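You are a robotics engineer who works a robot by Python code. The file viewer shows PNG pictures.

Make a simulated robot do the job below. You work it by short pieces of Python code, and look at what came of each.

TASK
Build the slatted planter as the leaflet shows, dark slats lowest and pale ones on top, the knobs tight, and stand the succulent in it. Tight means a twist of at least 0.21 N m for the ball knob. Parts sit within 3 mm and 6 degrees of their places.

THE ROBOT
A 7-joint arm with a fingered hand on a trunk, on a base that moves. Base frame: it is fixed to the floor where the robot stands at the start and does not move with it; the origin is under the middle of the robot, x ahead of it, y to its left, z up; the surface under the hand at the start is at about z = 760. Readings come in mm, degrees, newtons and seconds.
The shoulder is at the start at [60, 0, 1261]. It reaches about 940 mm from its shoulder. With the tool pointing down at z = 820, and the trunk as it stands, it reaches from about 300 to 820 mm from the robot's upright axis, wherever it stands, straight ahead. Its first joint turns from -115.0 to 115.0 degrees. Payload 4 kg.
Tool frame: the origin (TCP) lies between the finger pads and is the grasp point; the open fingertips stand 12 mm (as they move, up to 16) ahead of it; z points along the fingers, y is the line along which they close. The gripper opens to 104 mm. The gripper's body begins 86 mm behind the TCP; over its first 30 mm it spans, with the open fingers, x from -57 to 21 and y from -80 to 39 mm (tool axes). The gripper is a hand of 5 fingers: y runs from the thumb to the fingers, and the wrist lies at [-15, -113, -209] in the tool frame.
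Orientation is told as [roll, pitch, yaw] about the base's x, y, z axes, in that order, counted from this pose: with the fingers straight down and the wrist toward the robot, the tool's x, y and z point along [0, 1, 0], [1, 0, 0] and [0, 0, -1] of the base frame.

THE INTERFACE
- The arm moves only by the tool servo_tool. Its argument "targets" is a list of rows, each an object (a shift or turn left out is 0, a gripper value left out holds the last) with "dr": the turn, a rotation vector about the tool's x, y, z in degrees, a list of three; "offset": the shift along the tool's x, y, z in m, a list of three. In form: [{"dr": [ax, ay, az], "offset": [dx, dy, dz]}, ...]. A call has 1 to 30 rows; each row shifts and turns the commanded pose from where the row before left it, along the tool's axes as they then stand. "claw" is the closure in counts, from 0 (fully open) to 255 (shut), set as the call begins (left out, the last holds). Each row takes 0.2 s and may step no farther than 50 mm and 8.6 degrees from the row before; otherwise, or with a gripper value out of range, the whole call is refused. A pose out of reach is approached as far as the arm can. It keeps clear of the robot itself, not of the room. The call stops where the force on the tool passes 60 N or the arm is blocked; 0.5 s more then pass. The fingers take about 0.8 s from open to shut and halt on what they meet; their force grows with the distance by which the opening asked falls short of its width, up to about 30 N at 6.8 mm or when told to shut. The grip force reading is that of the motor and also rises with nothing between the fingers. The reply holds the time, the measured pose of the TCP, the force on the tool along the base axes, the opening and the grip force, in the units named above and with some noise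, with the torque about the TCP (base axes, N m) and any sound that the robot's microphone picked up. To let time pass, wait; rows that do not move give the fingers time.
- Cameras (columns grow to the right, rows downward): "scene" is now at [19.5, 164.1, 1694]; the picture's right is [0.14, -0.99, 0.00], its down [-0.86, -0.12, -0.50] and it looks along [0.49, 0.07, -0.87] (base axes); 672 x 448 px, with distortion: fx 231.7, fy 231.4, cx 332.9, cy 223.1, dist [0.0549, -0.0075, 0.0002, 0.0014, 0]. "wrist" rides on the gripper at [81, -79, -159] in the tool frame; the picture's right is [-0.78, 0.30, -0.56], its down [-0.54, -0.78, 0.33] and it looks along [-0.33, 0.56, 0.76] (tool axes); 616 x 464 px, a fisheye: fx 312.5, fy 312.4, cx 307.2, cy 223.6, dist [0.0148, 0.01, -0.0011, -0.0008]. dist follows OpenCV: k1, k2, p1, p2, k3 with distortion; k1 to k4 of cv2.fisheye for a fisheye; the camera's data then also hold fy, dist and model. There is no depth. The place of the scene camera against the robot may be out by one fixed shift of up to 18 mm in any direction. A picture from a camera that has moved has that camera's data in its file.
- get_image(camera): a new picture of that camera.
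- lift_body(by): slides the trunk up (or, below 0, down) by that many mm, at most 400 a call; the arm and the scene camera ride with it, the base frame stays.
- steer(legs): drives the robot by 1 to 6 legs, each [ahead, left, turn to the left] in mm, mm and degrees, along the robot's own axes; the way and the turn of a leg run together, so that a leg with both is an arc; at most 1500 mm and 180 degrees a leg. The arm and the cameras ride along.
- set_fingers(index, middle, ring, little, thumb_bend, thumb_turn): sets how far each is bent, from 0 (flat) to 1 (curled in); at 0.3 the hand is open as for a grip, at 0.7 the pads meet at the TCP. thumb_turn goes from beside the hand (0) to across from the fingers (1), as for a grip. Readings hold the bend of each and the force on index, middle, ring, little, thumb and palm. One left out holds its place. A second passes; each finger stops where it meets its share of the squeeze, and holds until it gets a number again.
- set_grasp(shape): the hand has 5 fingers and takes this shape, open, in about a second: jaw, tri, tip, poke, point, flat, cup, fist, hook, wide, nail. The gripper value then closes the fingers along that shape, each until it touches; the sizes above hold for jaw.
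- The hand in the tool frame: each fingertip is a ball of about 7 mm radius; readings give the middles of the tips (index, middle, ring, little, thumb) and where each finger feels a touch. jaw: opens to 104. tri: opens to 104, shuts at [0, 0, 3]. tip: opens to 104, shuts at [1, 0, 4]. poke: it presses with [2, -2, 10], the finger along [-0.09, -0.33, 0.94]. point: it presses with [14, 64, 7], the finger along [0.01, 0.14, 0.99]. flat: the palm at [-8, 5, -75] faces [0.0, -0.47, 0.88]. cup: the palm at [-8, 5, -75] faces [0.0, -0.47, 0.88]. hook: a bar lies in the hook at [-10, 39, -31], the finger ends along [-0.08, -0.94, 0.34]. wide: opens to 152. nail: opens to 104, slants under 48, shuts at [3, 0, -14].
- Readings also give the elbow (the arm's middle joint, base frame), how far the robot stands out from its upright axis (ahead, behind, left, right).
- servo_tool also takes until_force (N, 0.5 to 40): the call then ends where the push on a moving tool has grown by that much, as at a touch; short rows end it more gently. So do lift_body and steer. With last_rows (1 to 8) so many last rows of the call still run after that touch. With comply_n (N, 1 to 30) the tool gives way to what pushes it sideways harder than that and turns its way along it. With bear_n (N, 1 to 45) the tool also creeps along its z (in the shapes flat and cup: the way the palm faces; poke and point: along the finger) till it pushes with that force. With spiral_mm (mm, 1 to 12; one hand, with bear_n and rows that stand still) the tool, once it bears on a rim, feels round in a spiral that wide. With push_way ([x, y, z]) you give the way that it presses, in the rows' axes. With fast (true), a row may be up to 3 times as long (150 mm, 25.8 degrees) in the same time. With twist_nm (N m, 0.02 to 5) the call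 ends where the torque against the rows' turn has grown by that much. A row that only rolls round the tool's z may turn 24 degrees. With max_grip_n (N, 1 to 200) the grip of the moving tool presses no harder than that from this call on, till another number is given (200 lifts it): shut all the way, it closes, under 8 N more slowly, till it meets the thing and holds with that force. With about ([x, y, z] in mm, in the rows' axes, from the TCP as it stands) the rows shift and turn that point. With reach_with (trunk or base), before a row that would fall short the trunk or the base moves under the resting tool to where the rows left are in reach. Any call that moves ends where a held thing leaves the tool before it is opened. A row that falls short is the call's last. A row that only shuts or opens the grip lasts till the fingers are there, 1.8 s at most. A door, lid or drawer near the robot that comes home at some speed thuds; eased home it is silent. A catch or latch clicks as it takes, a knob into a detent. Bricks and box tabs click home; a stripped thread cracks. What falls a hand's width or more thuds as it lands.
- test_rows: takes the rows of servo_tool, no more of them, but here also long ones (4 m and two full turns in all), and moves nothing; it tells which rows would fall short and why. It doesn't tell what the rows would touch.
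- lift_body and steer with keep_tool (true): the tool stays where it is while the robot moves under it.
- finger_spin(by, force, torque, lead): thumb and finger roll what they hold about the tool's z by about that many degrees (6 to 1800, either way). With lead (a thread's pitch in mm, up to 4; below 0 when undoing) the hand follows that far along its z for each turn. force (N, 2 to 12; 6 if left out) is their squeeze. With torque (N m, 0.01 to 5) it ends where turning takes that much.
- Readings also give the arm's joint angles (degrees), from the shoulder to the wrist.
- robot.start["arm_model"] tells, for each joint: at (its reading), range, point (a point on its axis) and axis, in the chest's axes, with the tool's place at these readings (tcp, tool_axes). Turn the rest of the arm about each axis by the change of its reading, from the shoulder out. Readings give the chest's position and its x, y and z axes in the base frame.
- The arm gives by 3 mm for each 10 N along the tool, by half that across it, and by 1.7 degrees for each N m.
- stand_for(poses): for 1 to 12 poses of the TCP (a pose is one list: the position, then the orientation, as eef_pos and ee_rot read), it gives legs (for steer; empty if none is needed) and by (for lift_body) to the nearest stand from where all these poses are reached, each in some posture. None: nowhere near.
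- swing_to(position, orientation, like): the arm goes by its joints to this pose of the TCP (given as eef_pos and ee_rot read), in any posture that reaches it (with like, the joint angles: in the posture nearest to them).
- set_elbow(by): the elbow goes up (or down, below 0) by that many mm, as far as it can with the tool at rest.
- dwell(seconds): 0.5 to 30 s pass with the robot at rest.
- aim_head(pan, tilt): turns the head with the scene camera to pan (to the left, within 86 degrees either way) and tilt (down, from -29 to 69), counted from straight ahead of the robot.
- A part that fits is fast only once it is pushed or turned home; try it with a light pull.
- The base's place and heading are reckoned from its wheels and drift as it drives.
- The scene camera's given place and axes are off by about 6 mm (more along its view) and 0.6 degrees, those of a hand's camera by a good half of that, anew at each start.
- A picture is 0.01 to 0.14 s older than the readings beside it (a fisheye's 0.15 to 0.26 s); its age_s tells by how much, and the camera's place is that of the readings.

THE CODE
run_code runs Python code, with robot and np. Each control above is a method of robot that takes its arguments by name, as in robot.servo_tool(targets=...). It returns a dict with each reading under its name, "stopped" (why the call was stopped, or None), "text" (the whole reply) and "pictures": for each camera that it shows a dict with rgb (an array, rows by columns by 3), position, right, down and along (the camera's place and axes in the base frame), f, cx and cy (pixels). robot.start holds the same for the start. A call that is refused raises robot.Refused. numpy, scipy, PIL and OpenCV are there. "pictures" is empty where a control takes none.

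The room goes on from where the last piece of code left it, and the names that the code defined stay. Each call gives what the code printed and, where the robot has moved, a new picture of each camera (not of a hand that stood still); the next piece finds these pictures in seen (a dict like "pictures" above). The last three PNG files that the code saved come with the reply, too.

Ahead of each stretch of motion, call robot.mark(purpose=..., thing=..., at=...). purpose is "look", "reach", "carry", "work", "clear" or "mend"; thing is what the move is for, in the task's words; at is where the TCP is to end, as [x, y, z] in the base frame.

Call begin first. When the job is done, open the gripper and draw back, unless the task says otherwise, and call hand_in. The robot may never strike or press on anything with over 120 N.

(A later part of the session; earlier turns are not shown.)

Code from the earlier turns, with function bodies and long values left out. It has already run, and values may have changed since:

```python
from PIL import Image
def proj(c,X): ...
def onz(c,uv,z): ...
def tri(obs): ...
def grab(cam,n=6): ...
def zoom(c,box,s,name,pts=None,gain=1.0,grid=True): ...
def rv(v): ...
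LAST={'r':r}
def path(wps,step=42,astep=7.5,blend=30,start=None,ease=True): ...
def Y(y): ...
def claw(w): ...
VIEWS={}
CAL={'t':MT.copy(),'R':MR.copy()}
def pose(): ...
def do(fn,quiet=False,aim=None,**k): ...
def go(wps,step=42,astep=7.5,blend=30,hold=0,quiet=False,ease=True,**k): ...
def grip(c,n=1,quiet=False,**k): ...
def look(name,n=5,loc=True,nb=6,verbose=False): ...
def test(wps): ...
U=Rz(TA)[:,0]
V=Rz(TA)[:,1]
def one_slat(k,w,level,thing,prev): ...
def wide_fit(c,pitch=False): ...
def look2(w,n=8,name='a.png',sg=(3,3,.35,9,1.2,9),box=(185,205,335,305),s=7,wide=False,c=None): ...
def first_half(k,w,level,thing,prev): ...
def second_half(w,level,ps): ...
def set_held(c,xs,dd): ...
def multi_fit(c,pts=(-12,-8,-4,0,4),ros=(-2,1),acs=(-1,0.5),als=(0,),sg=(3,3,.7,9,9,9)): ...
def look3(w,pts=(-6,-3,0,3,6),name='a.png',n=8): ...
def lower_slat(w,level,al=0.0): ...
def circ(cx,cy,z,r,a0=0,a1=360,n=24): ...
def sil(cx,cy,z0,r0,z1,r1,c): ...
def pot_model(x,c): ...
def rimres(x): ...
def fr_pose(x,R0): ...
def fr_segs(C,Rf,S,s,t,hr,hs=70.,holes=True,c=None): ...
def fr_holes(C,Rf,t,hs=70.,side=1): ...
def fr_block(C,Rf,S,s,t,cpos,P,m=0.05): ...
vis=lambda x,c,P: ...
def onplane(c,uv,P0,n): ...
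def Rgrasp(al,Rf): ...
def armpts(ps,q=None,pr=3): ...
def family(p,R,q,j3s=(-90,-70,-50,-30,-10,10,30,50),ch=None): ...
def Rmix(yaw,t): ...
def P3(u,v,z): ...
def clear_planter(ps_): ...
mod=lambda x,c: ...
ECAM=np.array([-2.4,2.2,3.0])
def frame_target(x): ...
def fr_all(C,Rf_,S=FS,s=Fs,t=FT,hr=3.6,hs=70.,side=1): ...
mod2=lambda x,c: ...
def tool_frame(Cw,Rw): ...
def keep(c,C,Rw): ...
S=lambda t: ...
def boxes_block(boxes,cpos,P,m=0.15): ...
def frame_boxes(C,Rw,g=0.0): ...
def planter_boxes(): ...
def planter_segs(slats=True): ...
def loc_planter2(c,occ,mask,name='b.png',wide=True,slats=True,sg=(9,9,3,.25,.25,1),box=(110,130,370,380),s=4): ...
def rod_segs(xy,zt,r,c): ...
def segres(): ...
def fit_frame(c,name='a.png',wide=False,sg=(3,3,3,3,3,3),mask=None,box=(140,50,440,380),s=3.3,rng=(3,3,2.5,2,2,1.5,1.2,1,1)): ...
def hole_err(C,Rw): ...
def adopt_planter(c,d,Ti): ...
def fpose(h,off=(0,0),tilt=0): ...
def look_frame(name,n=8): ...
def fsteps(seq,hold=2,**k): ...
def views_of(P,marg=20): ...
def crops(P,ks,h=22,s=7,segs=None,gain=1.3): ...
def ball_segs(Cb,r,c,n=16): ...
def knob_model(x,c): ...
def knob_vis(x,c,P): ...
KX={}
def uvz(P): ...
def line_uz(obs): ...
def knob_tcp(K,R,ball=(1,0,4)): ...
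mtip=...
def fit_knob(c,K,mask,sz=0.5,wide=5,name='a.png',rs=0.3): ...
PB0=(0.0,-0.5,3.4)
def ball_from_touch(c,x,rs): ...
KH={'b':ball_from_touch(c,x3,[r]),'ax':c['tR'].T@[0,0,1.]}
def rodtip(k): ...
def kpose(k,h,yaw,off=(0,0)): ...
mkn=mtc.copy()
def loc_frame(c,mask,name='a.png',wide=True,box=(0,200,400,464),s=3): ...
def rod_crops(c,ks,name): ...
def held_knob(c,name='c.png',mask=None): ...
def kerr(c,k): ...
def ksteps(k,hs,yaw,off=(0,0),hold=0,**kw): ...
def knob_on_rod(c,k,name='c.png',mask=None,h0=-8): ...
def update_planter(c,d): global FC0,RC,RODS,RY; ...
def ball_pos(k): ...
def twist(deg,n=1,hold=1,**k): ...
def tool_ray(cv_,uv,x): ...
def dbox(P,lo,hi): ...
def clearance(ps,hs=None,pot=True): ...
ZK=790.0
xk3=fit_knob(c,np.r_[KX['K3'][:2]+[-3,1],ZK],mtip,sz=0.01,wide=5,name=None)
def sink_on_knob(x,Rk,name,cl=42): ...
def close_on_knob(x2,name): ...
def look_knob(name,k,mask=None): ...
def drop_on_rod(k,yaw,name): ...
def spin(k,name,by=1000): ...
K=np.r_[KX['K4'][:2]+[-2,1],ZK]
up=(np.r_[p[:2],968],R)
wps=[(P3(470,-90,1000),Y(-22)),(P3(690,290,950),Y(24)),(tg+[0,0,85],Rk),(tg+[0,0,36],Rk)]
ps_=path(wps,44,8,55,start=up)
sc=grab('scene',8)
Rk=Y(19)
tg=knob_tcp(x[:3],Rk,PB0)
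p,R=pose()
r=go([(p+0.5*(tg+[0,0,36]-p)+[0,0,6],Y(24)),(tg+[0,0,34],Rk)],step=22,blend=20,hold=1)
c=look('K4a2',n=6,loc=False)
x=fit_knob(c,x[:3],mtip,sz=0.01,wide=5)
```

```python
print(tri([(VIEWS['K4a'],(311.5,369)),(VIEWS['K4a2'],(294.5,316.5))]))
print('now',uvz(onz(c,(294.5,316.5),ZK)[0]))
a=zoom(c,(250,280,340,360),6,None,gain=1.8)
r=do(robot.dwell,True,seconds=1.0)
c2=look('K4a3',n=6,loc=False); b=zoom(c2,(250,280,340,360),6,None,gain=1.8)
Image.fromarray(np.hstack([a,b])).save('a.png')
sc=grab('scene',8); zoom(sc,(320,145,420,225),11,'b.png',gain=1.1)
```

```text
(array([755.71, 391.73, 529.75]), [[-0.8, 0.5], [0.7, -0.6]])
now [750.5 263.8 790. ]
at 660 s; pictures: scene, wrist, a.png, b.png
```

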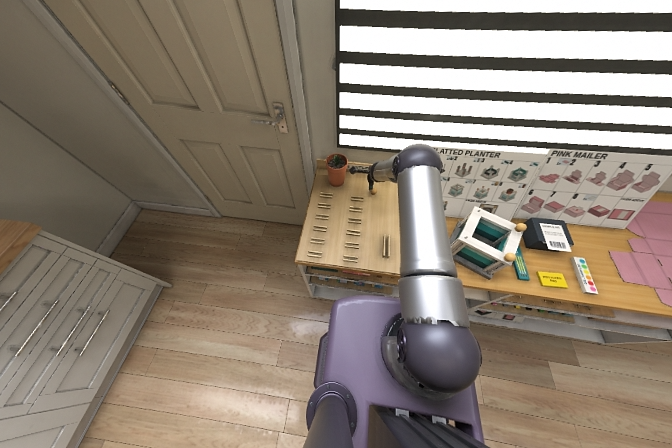

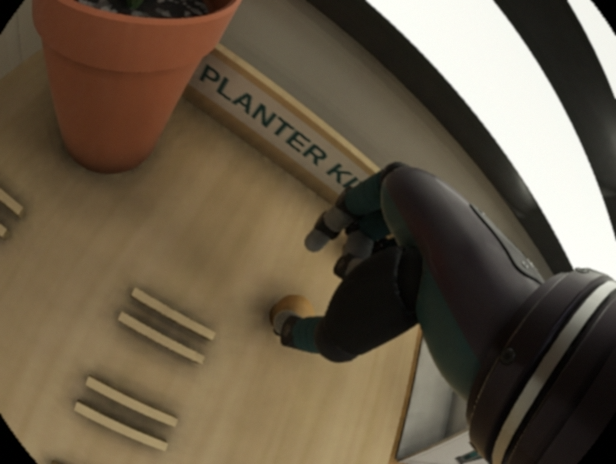

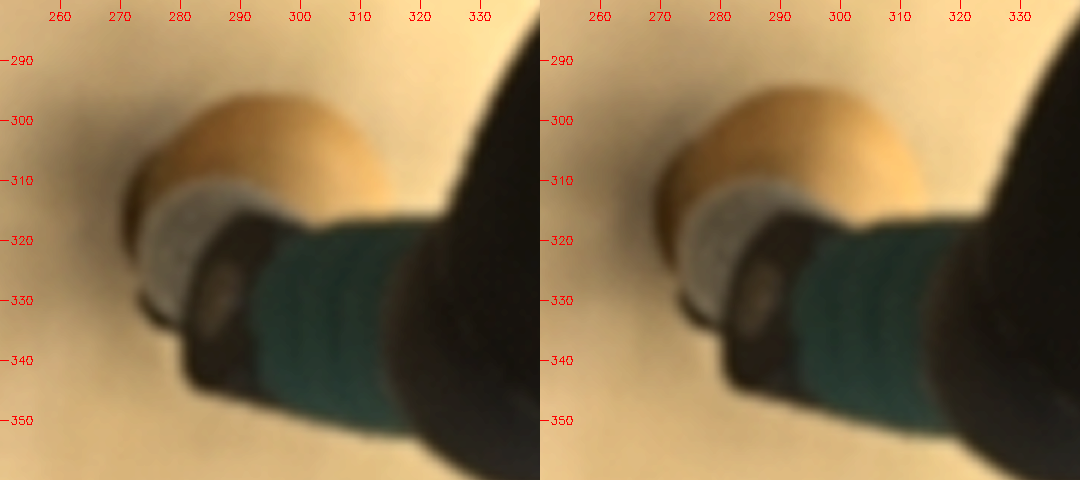

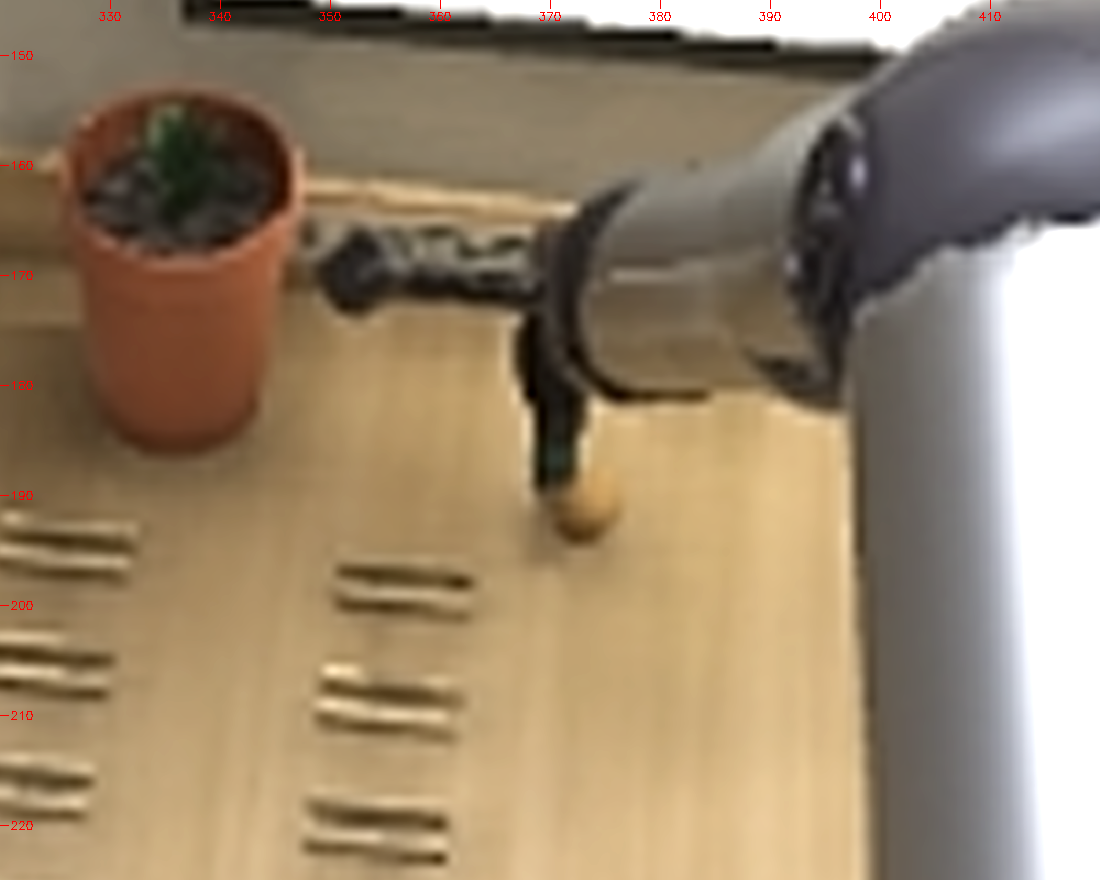

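```python
x=fit_knob(c2,P3(750.8,264.5,ZK),mtip,sz=0.01,wide=3,name='c.png'); print(uvz(x[:3]))
tg=knob_tcp(x[:3],Rk,PB0)
robot.mark(purpose="reach",thing='ball knob',at=tg.round(1).tolist())
r=go([(tg+[0,0,30],Rk)],step=15,hold=2,quiet=True)
c=look('K4a4',n=6,loc=False); xx_=fit_knob(c,x[:3],mtip,sz=0.01,wide=4,name=None)
assert len(LAST['e'])>80
x=xx_; x2=sink_on_knob(x,Rk,'K4b')
if np.linalg.norm(x2[:2]-x[:2])<4 and len(LAST['e'])>80: r=close_on_knob(x2,'K4c')
```

```text
fit [625.83 493.05 790.    14.67] sd [0.14 0.11 0.01 0.14] n 71 mad 0.15
ball in tool (true) [-20.81 -10.69  36.51]
[751.3 265.1 790. ]
fit [626.14 492.57 790.    14.79] sd [0.08 0.07 0.01 0.07] n 128 mad 0.18
ball in tool (true) [ 0.56 -1.96 33.51]
fit [626.38 493.7  790.    14.53] sd [0.06 0.05 0.01 0.04] n 153 mad 0.2
ball in tool (true) [-0.65 -0.42  3.21]
correction [-0.6  0.1 -0.2]
stopped: None | time_s 664.4 | eef_pos [630.1, 493.1, 789.2] | ee_rot [0.0, -0.2, 19.1] | wrist_force [-0.4, -0.7, -0.4] | ft_torque [-0.03, 0.0, 0.01] | width 26.4 | grasp_force 7.0 | finger forces [5.2, 0.0, 0.0, 0.0, 5.5, 0.1] | joint angles [-6.7, 87.1, -3.5, 55.0, -57.4, 1.3, 64.7] | chest position [-45.8, 193.5, 1258.0]
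   + ['mean force: [0.16, 0.02, -0.15]', 'touch: [[-0.4, 12.6, 2.9], -, -, -, [-0.9, -16.1, 3.7]]', "joints allow a turn about the tool's z of: [70.0, -10.0]"]
[[0.4, 17.1, 4.2], [-9.1, -3.0, -55.0], [-25.2, -6.7, -62.9], [-36.1, -7.3, -67.8], [0.5, -21.8, 2.2]]
fit [626.98 492.47 790.    14.6 ] sd [0.09 0.06 0.01 0.06] n 113 mad 0.19
ball in tool (true) [-1.72 -0.62  3.21]
along-ray shift -3.8 ball true [-0.17 -2.12  0.13]
at 664 s; pictures: scene, wrist, c.png, a.png, b.png
```

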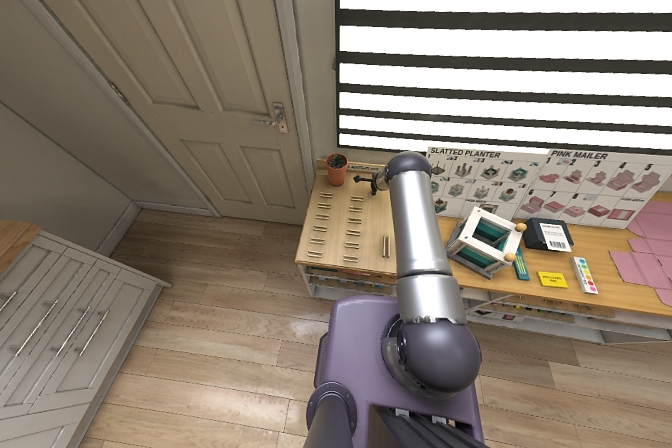

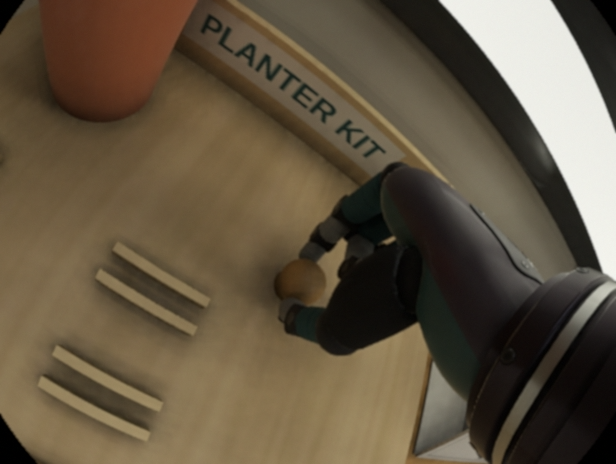

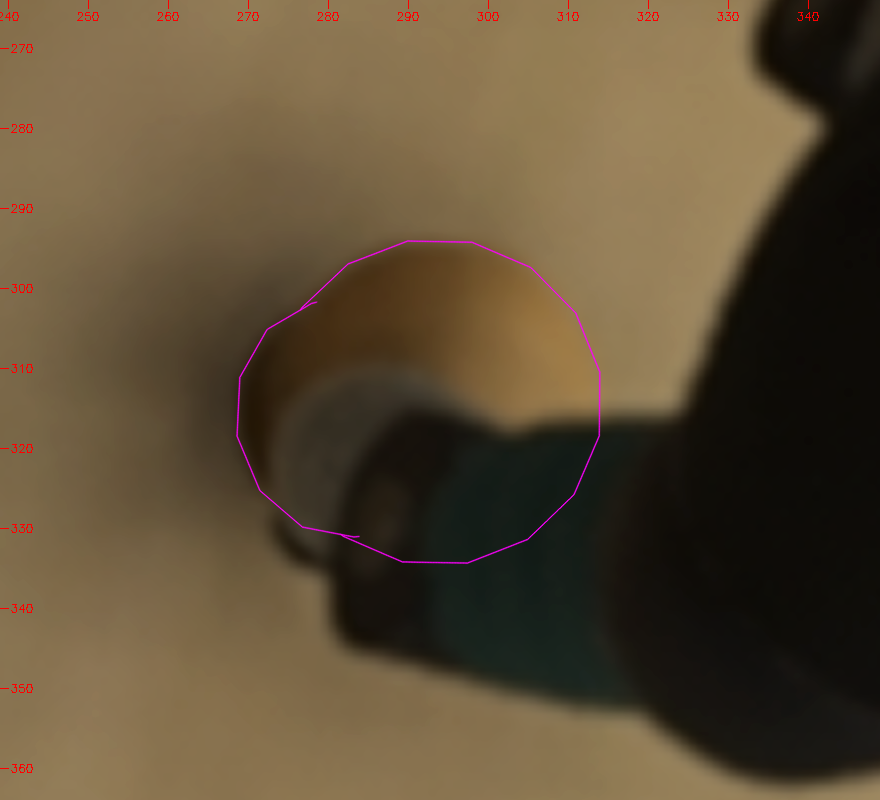

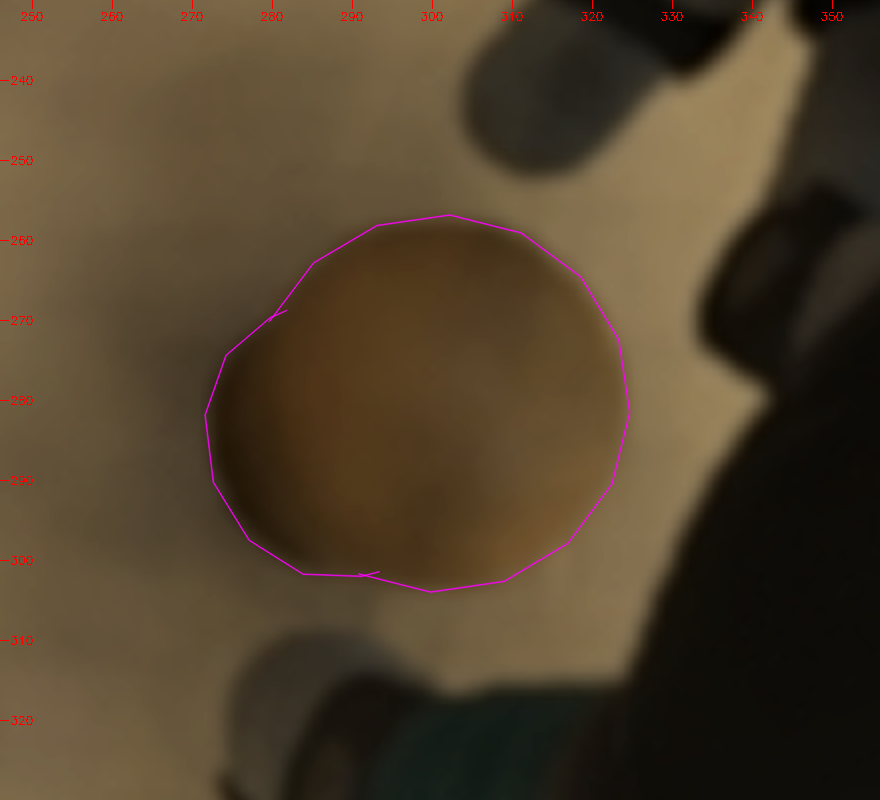

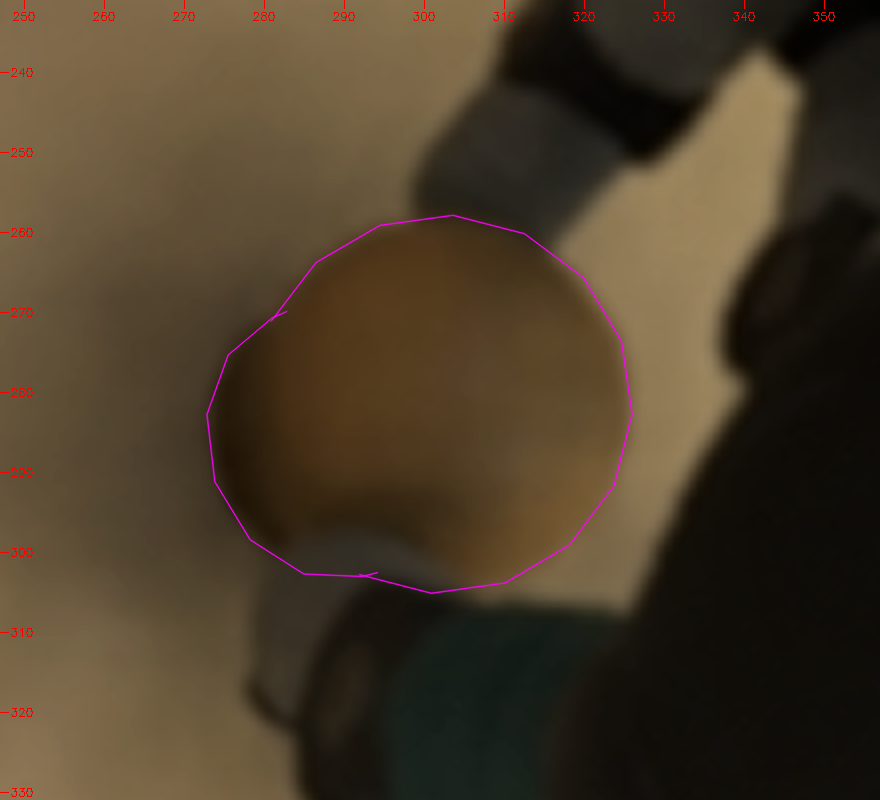

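```python
YK=-25
robot.mark(purpose="carry",thing='ball knob',at=kpose('D',-7,YK)[0].round(1).tolist())
p,R=pose(); q,Rq=kpose('D',11,YK); q=q+[2,0,0]
wps=[(p+[0,0,60],R),(P3(640,190,975),Y(0)),(np.r_[q[:2]+30*V[:2]+18*U[:2],998],Y(YK)),(q,Rq)]
ps_=path(wps,44,8,55); clearance(ps_)
r=go(wps,step=44,astep=8,blend=55,hold=2)
c,e,x_=look_knob('K4d','D')
```

```text
{'leaflet': (102, 3, 9), 'traywall': (76, 0, 2), 'wall': (124, 0, 2), 'tray': (32, 0, 0), 'planter': (30, 14, 0), 'knobs': (10, 14, 14), 'pot': (92, 0, 24)}
stopped: None | time_s 668.5 | eef_pos [480.8, 92.1, 945.6] | ee_rot [-0.4, 0.0, -25.3] | wrist_force [0.3, -0.2, 0.2] | ft_torque [0.03, -0.01, -0.01] | width 25.4 | grasp_force 7.2 | finger forces [5.5, 0.0, 0.0, 0.0, 5.6, 0.0] | joint angles [-3.7, 61.2, -42.2, 112.8, -37.5, -25.8, 74.6] | chest position [-46.6, 195.1, 1261.2]
   + ['mean force: [0.24, -0.21, -0.26]', 'touch: [[-0.8, 12.7, 4.0], -, -, -, [0.5, -15.5, 2.7]]', "joints allow a turn about the tool's z of: [190.0, -350.0]"]
fit [ 2.24  0.11 -0.55  0.08 -0.1   0.12  0.46] sd [0.21 0.21 0.4  0.11 0.15 0.07 0.08] n 461 mad 0.16
fit [-0.07  0.15  0.94  0.68 14.55] sd [0.06 0.08 0.79 0.63 0.06] n 134 mad 0.12
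tilt in hand [0.9 0.7]
knob base - rod tip [-0.6   0.96 11.99] tilt [0.4 0.3]
at 669 s; pictures: scene, wrist, a.png, c.png
```

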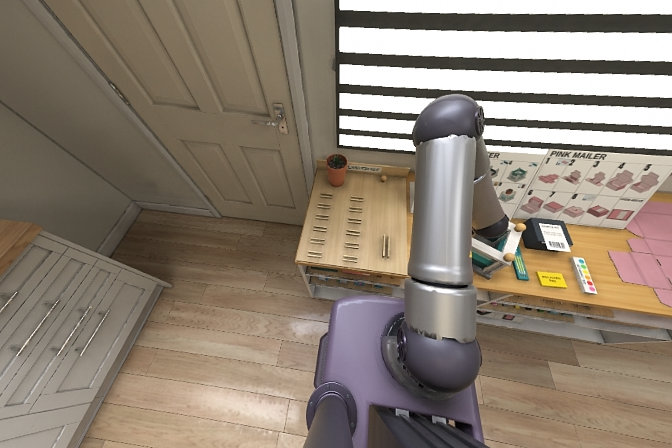

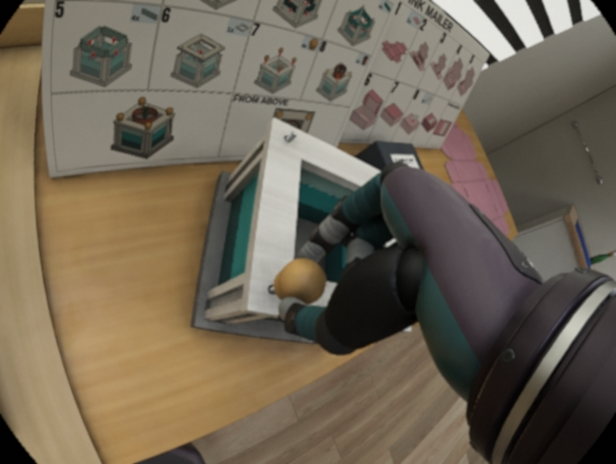

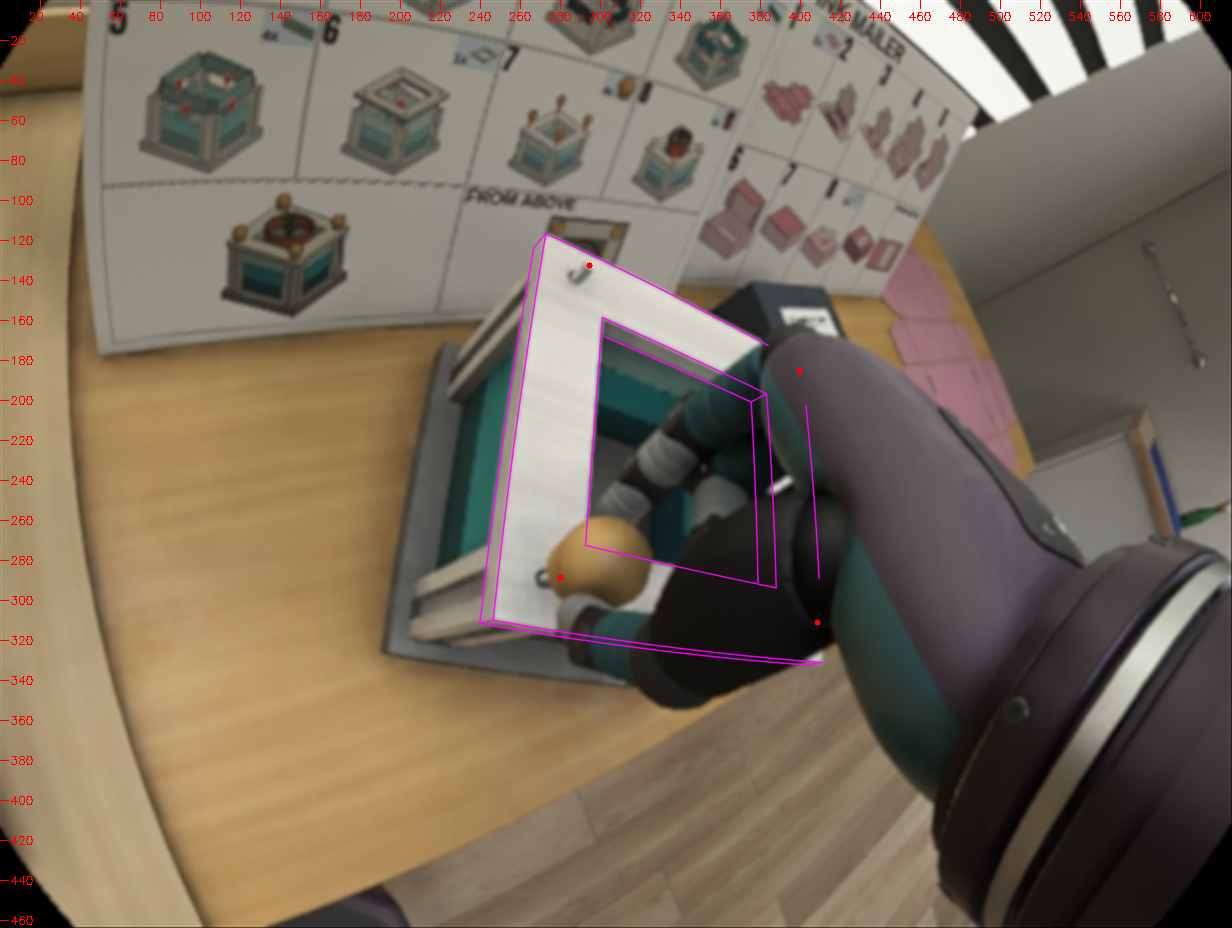

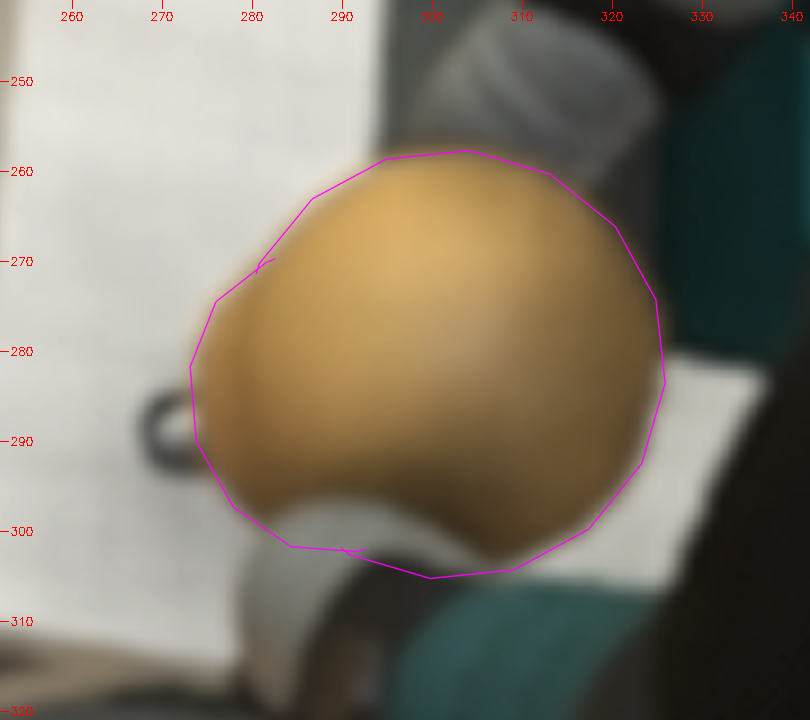

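```python
dv=KH['b']-CAL['t']; dv/=np.linalg.norm(dv); KH['b']=KH['b']+1.2*dv
r,e,x_=drop_on_rod('D',YK,'K4')
xg=knob_on_rod(VIEWS['K4f'],'D',None)
if -9<e[2]<-5.5 and np.abs(x_[2:4]).max()<5: r,c,d,x=spin('D','K4g',by=1130)
```

```text
fit [ 2.07  0.66 -1.02 -0.01 -0.01  0.08  0.44] sd [0.16 0.17 0.31 0.11 0.12 0.05 0.08] n 474 mad 0.17
fit [-0.    0.04  0.49  1.09 14.61] sd [0.06 0.08 0.82 0.63 0.06] n 126 mad 0.11
tilt in hand [0.5 1.1]
knob base - rod tip [ 0.17 -0.44  3.54] tilt [-0.1  0. ]
stopped in row 8: the force on the tool  [482.3, 93.2, 929.2] F [0.4, 1.1, 0.9] T [0.03, -0.01, 0.02] w 25.4 None
fit [ 3.1  -0.24 -0.2  -0.07 -0.02 -0.01  0.41] sd [0.14 0.15 0.27 0.1  0.11 0.05 0.08] n 445 mad 0.15
fit [-0.09  0.05 -0.02  0.32 14.66] sd [0.06 0.08 0.77 0.59 0.06] n 138 mad 0.09
tilt in hand [-0.   0.3]
knob base - rod tip [-0.24  0.64 -6.26] tilt [ 0.2 -0.5]
fit [-7.13 -0.    0.   14.76] sd [0.09 0.01 0.01 0.04] n 138 mad 0.12
gap over frame 4.25
{'stopped': None, 'time_s': 727.0, 'eef_pos': [480.9, 92.7, 924.2], 'ee_rot': [0.4, 0.0, -24.7], 'fingers rolled': 1132.0, 'strokes': 28, 'width': 28.8, 'fingertips': [[8.0, 21.4, 3.9], [-8.4, -3.4, -51.6], [-24.9, -5.5, -59.3], [-37.0, -7.5, -64.8], [-7.8, -24.0, 2.6]]} []
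fit [ 2.31 -0.3  -0.5  -0.15  0.04  0.04  0.39] sd [0.15 0.16 0.29 0.1  0.12 0.05 0.08] n 431 mad 0.16
fit [-10.53  -0.     0.    14.8 ] sd [0.09 0.01 0.01 0.05] n 127 mad 0.18
gap over frame 0.85
ball in tool true [-0.2 -0.7  3. ]
at 727 s; pictures: scene, wrist, a.png, c.png
```

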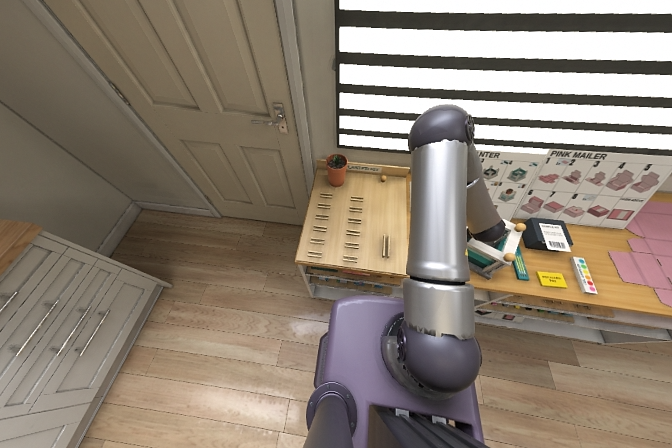

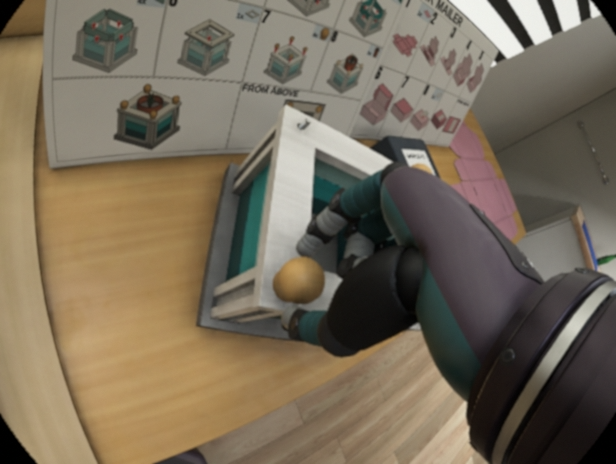

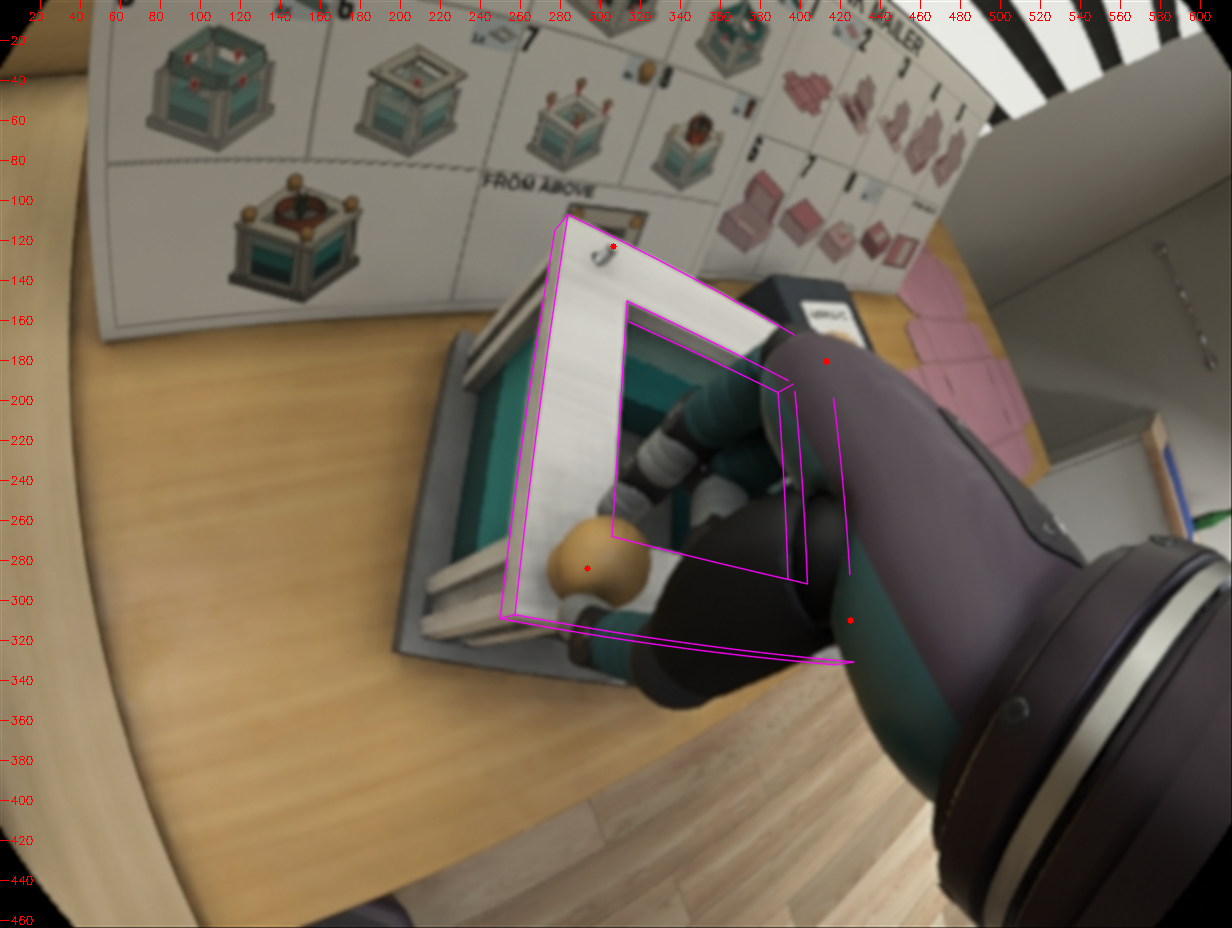

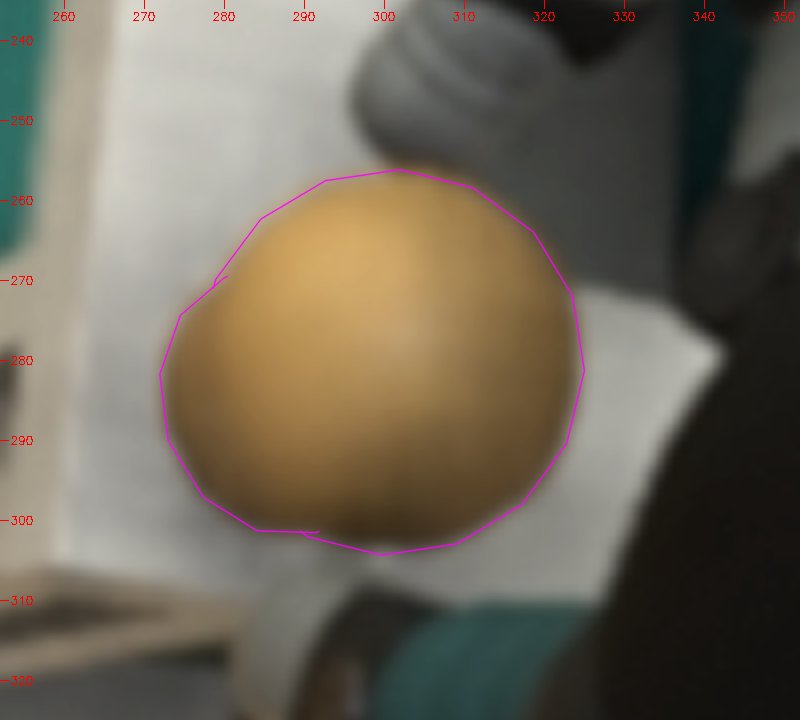

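```python
r,c,d,x=spin('D','K4h',by=170)
```

```text
{'stopped': None, 'time_s': 741.7, 'eef_pos': [480.9, 92.8, 923.7], 'ee_rot': [0.4, 0.0, -24.7], 'fingers rolled': 172.0, 'strokes': 6, 'width': 26.5, 'fingertips': [[7.2, 23.3, 3.3], [-7.4, -2.9, -45.2], [-24.6, -6.2, -52.4], [-36.2, -7.0, -61.8], [-7.2, -23.9, 3.9]]} []
fit [ 2.51 -0.25 -0.43 -0.15  0.03  0.03  0.4 ] sd [0.15 0.15 0.28 0.1  0.12 0.05 0.08] n 428 mad 0.15
fit [-11.05  -0.    -0.    14.72] sd [0.09 0.01 0.01 0.05] n 123 mad 0.14
gap over frame 0.33
ball in tool true [-0.2 -0.7  2.5]
at 742 s; pictures: scene, wrist, c.png
```

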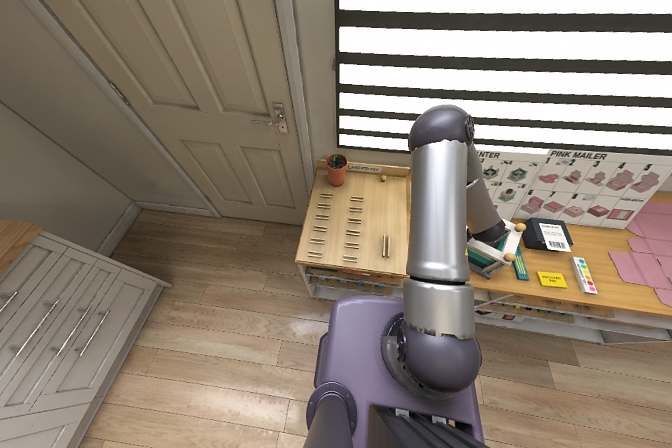

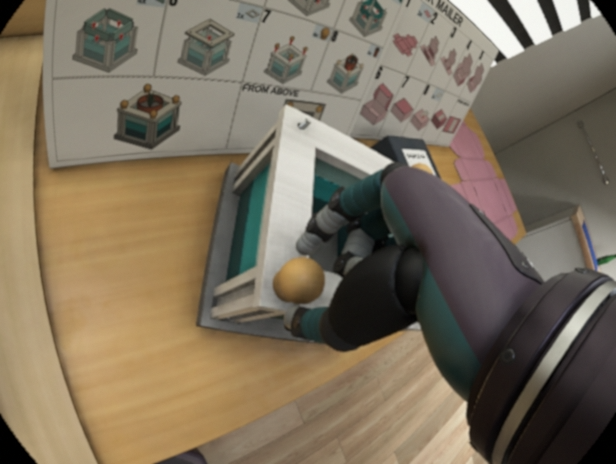

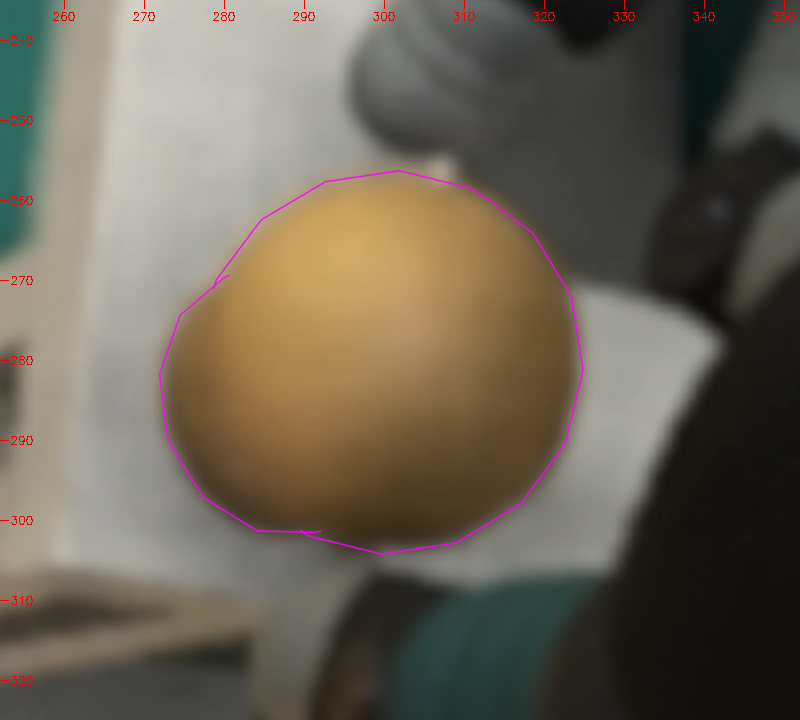

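```python
def spin(k,name,by=1000,torque=0.06):
    robot.mark(purpose="work",thing='ball knob',at=(np.array(LAST['r']['eef_pos'])-[0,0,by/360]).round(1).tolist())
    r=do(robot.finger_spin,True,by=by,force=6,lead=1.1,torque=torque)
    print({k_:r.get(k_) for k_ in ('stopped','time_s','eef_pos','ee_rot','fingers rolled','strokes','width')},r['text'].split('\n')[-3:])
    c=look(name,n=6,loc=False); d=loc_frame(c,mkn,box=(0,0,616,464),s=2,name=None); x=knob_on_rod(c,k,h0=-10); print('ball in tool true',(c['tR'].T@(ball_pos(k)-c['tp'])+ECAM).round(1)); return r,c,d,x
r,c,d,x=spin('D','K4i',by=300)
```

```text
{'stopped': 'the twist at the wrist rose to the torque asked for', 'time_s': 749.0, 'eef_pos': [480.9, 92.8, 923.7], 'ee_rot': [0.4, 0.0, -24.7], 'fingers rolled': 77.0, 'strokes': 2, 'width': 34.4} ['fingers rolled: 77.0', 'strokes: 2', 'stopped: the twist at the wrist rose to the torque asked for']
fit [ 2.54 -0.16 -0.45 -0.15  0.02  0.04  0.39] sd [0.15 0.15 0.28 0.1  0.12 0.05 0.08] n 442 mad 0.15
fit [-10.95  -0.     0.    14.72] sd [0.09 0.01 0.01 0.04] n 128 mad 0.15
gap over frame 0.43
ball in tool true [-0.1 -0.7  2.6]
at 749 s; pictures: scene, wrist, c.png
```

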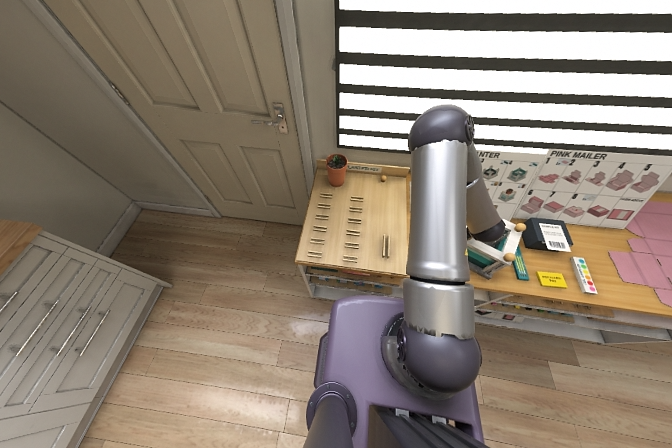

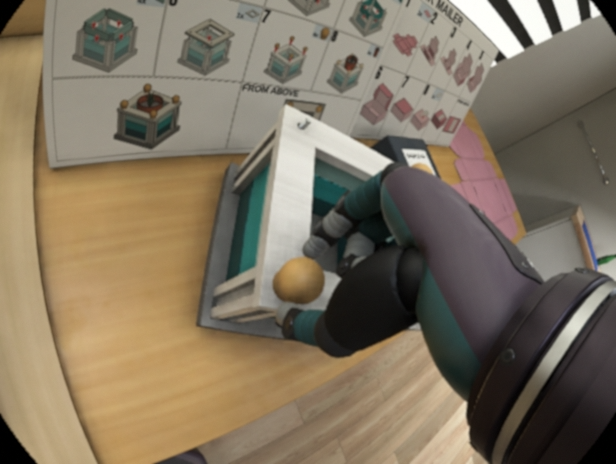

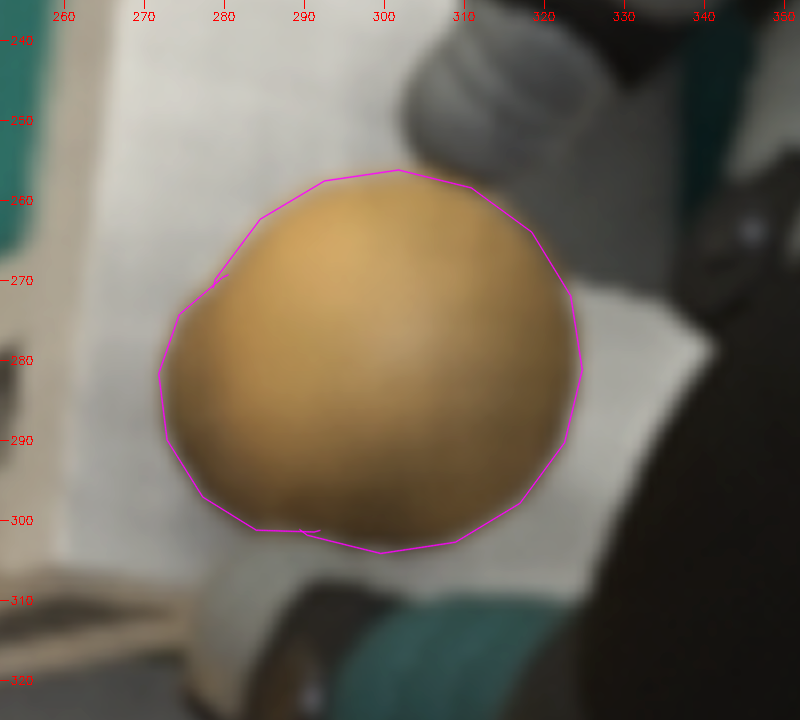

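```python
PLACED=['B','C','D']
K=P3(842,219.5,790.6)
for yw,th in ((-45,28),(-52,30),(-40,25)):
    Rk=Y(yw)@rv([0,th,0]); tg=knob_tcp(K,Rk,PB0); hv=tg-38*Rk[:,2]
    p,R=pose(); up=(np.r_[p[:2],965],R)
    wps=[(P3(560,60,990),Y(-30)@rv([0,5,0])),(P3(720,215,920),Y(yw+3)@rv([0,th-6,0])),(hv-30*Rk[:,2],Rk),(hv,Rk)]
    ps_=path(wps,44,8,55,start=up); print(yw,th); clearance(ps_+[(tg,Rk)]); armpts(ps_+[(tg,Rk)],pr=50)
```

```text
-45 28
{'leaflet': (54, 12, 13), 'traywall': (14, 14, 0), 'wall': (63, 14, 0), 'tray': (12, 14, 0), 'planter': (53, 0, 0), 'knobs': (30, 0, 0), 'pot': (87, 14, 24)}
0 tcp uvz [494. -49. 969.] q [ -5.  56. -41. 114. -40. -22.  76.] err 0.0 0.0 elbow [ 365.  224. 1457.] j6 [ 399.   16. 1178.]
14 tcp uvz [841. 216. 790.] q [-18. 110. -61.  24.  26.  25. 103.] err 0.0 0.0 elbow [ 389.  302. 1141.] j6 [691. 269. 968.]
-52 30
{'leaflet': (64, 12, 13), 'traywall': (17, 14, 0), 'wall': (66, 14, 0), 'tray': (12, 14, 0), 'planter': (53, 0, 0), 'knobs': (30, 0, 0), 'pot': (85, 14, 24)}
0 tcp uvz [494. -49. 969.] q [ -5.  56. -41. 114. -40. -22.  76.] err 0.0 0.0 elbow [ 365.  224. 1457.] j6 [ 399.   16. 1177.]
14 tcp uvz [841. 216. 790.] q [-19. 113. -72.  20.  31.  32. 115.] err 0.0 0.0 elbow [ 382.  301. 1125.] j6 [692. 285. 963.]
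-40 25
{'leaflet': (49, 11, 13), 'traywall': (12, 14, 1), 'wall': (61, 14, 1), 'tray': (12, 14, 0), 'planter': (53, 0, 0), 'knobs': (31, 0, 0), 'pot': (86, 14, 24)}
0 tcp uvz [494. -49. 969.] q [ -5.  56. -41. 114. -40. -22.  76.] err 0.0 0.0 elbow [ 365.  224. 1457.] j6 [ 400.   16. 1178.]
14 tcp uvz [841. 216. 790.] q [-16. 108. -52.  24.  18.  24.  96.] err 0.0 0.0 elbow [ 397.  290. 1154.] j6 [695. 260. 973.]
at 749 s; pictures: none, as the robot has not moved
```

```python
yw,th=-43,28
Rk=Y(yw)@rv([0,th,0]); tg=knob_tcp(K,Rk,PB0); hv=tg-40*Rk[:,2]
p,R=pose(); up=(np.r_[p[:2],965],R)
wps=[(P3(560,60,990),Y(-30)@rv([0,5,0])),(P3(720,215,920),Y(yw+3)@rv([0,th-6,0])),(hv-30*Rk[:,2],Rk),(hv,Rk)]
test([up]+wps+[(tg,Rk)])
robot.mark(purpose="clear",thing='ball knob',at=up[0].round(1).tolist())
go([(p+[0,0,4],R),up],quiet=True,step=22,blend=2,claw=claw(43))
robot.mark(purpose="reach",thing='ball knob',at=tg.round(1).tolist())
r=go(wps,step=42,astep=8,blend=55,hold=2); print(r['fingertips'])
c=look('K3a',n=6,loc=False); x=fit_knob(c,K,mtip,sz=0.01,wide=7); print(uvz(x[:3])); fit_knob(c,x[:3],mtip,sz=6,rs=0.01,wide=0,name=None)
```

```text
every row is in reach
fingertips at the last pose, as now bent (base frame): [[749.0, 460.0, 785.0], [707.0, 454.0, 830.0], [692.0, 444.0, 828.0], [683.0, 434.0, 829.0], [714.0, 493.0, 786.0]]
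stopped: None | time_s 754.2 | eef_pos [716.0, 463.0, 826.0] | ee_rot [27.6, -0.4, -43.1] | wrist_force [-0.2, -0.4, -0.5] | ft_torque [0.0, -0.03, 0.01] | width 42.6 | grasp_force 0.1 | finger forces [0.1, 0.1, 0.0, 0.0, 0.1, 0.0] | joint angles [-19.5, 97.0, -38.4, 42.3, -6.5, 15.2, 110.9] | chest position [-44.8, 193.4, 1262.3]
   + ['mean force: [0.1, 0.2, -0.23]', "joints allow a turn about the tool's z of: [30.0, -70.0]"]
[[0.8, 29.3, 4.0], [-8.4, -4.0, -47.1], [-25.2, -6.8, -54.9], [-36.9, -7.5, -61.9], [0.2, -29.7, 2.7]]
fit [724.42 478.23 790.6   14.8 ] sd [0.15 0.1  0.01 0.09] n 105 mad 0.28
ball in tool (true) [-3.37 -3.03 42.39]
[839.9 219.3 790.6]
fit [724.99 477.86 788.35  15.  ] sd [0.47 0.21 1.27 0.01] n 107 mad 0.32
ball in tool (true) [-4.31 -2.37 44.44]
at 754 s; pictures: scene, wrist, a.png
```

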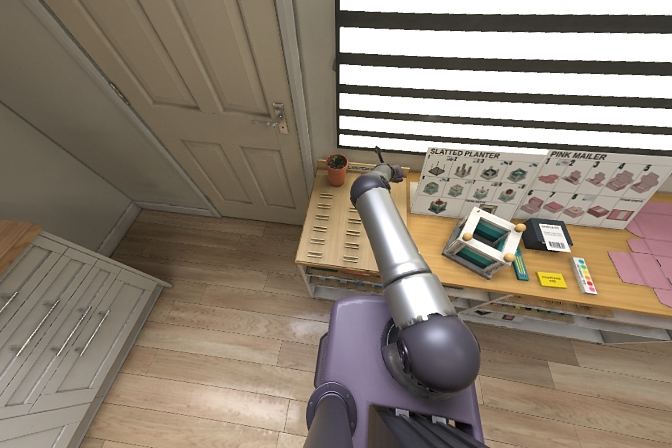

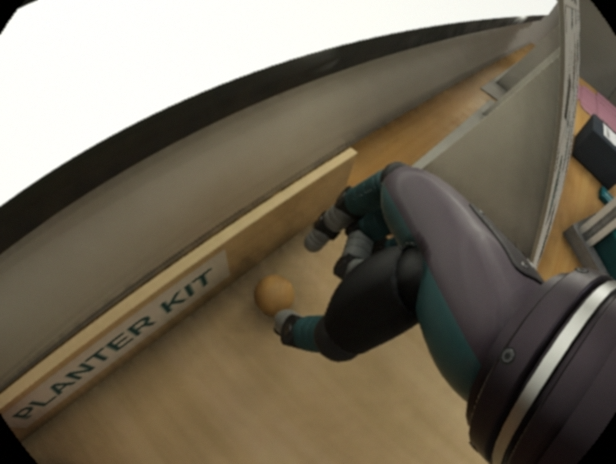

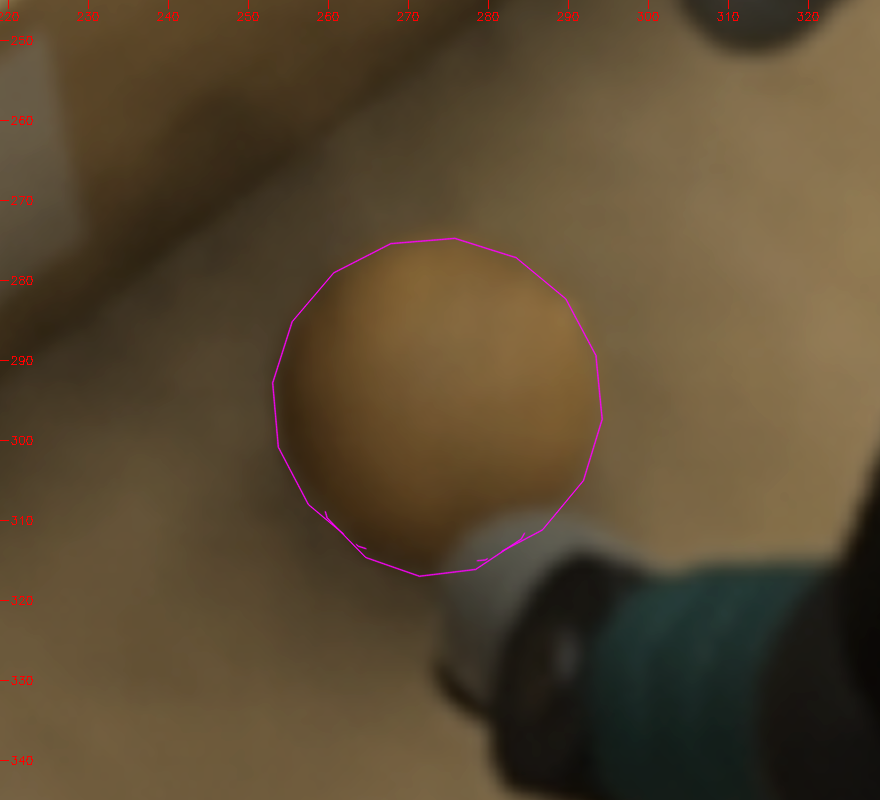

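```python
tg=knob_tcp(x[:3],Rk,PB0)
r=go([(tg-22*Rk[:,2],Rk),(tg,Rk)],step=14,blend=8,hold=2,claw=claw(40),until_force=6)
c=look('K3b',n=8,loc=False); x2=fit_knob(c,x[:3],mtip,sz=0.01,wide=3,name='a.png')
if r['stopped'] is None and np.linalg.norm(x2[:2]-x[:2])<4 and len(LAST['e'])>80: r=close_on_knob(x2,'K3c')
```

```text
stopped: None | time_s 756.4 | eef_pos [725.7, 476.2, 789.7] | ee_rot [28.2, -0.1, -42.6] | wrist_force [0.0, 0.0, -0.2] | ft_torque [-0.01, 0.01, 0.02] | width 39.6 | grasp_force 0.0 | finger forces [0.0, 0.1, 0.0, 0.1, 0.0, 0.1] | joint angles [-15.8, 105.2, -40.0, 27.9, -6.2, 20.3, 112.7] | chest position [-44.7, 193.3, 1262.3]
   + ['mean force: [-0.22, 0.2, -0.11]', "joints allow a turn about the tool's z of: [10.0, -30.0]"]
fit [724.32 479.15 790.6   14.69] sd [0.13 0.1  0.01 0.11] n 126 mad 0.5
ball in tool (true) [-0.4  -1.68  3.47]
correction [-0.4 -1.2  0.1]
stopped: None | time_s 757.9 | eef_pos [725.6, 476.3, 789.4] | ee_rot [28.2, -0.2, -42.6] | wrist_force [-0.3, 0.5, -0.3] | ft_torque [-0.01, 0.01, -0.01] | width 24.1 | grasp_force 7.1 | finger forces [6.8, 0.0, 0.0, 0.0, 6.8, 0.0] | joint angles [-15.8, 105.2, -40.0, 27.8, -6.2, 20.3, 112.7] | chest position [-44.7, 193.4, 1262.3]
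   + ['mean force: [-0.01, 0.04, 0.2]', 'touch: [[1.2, 13.0, 3.1], -, -, -, [-1.3, -15.4, 3.2]]', "joints allow a turn about the tool's z of: [10.0, -30.0]"]
[[0.9, 16.5, 4.1], [-9.4, -4.3, -52.8], [-24.9, -7.3, -61.3], [-36.1, -7.1, -67.2], [0.5, -21.2, 2.8]]
fit [724.95 478.59 790.6   14.61] sd [0.11 0.07 0.01 0.06] n 107 mad 0.15
ball in tool (true) [-0.65 -0.61  3.32]
along-ray shift -2.6 ball true [ 0.43 -1.67  1.15]
at 758 s; pictures: scene, wrist, a.png, b.png
```

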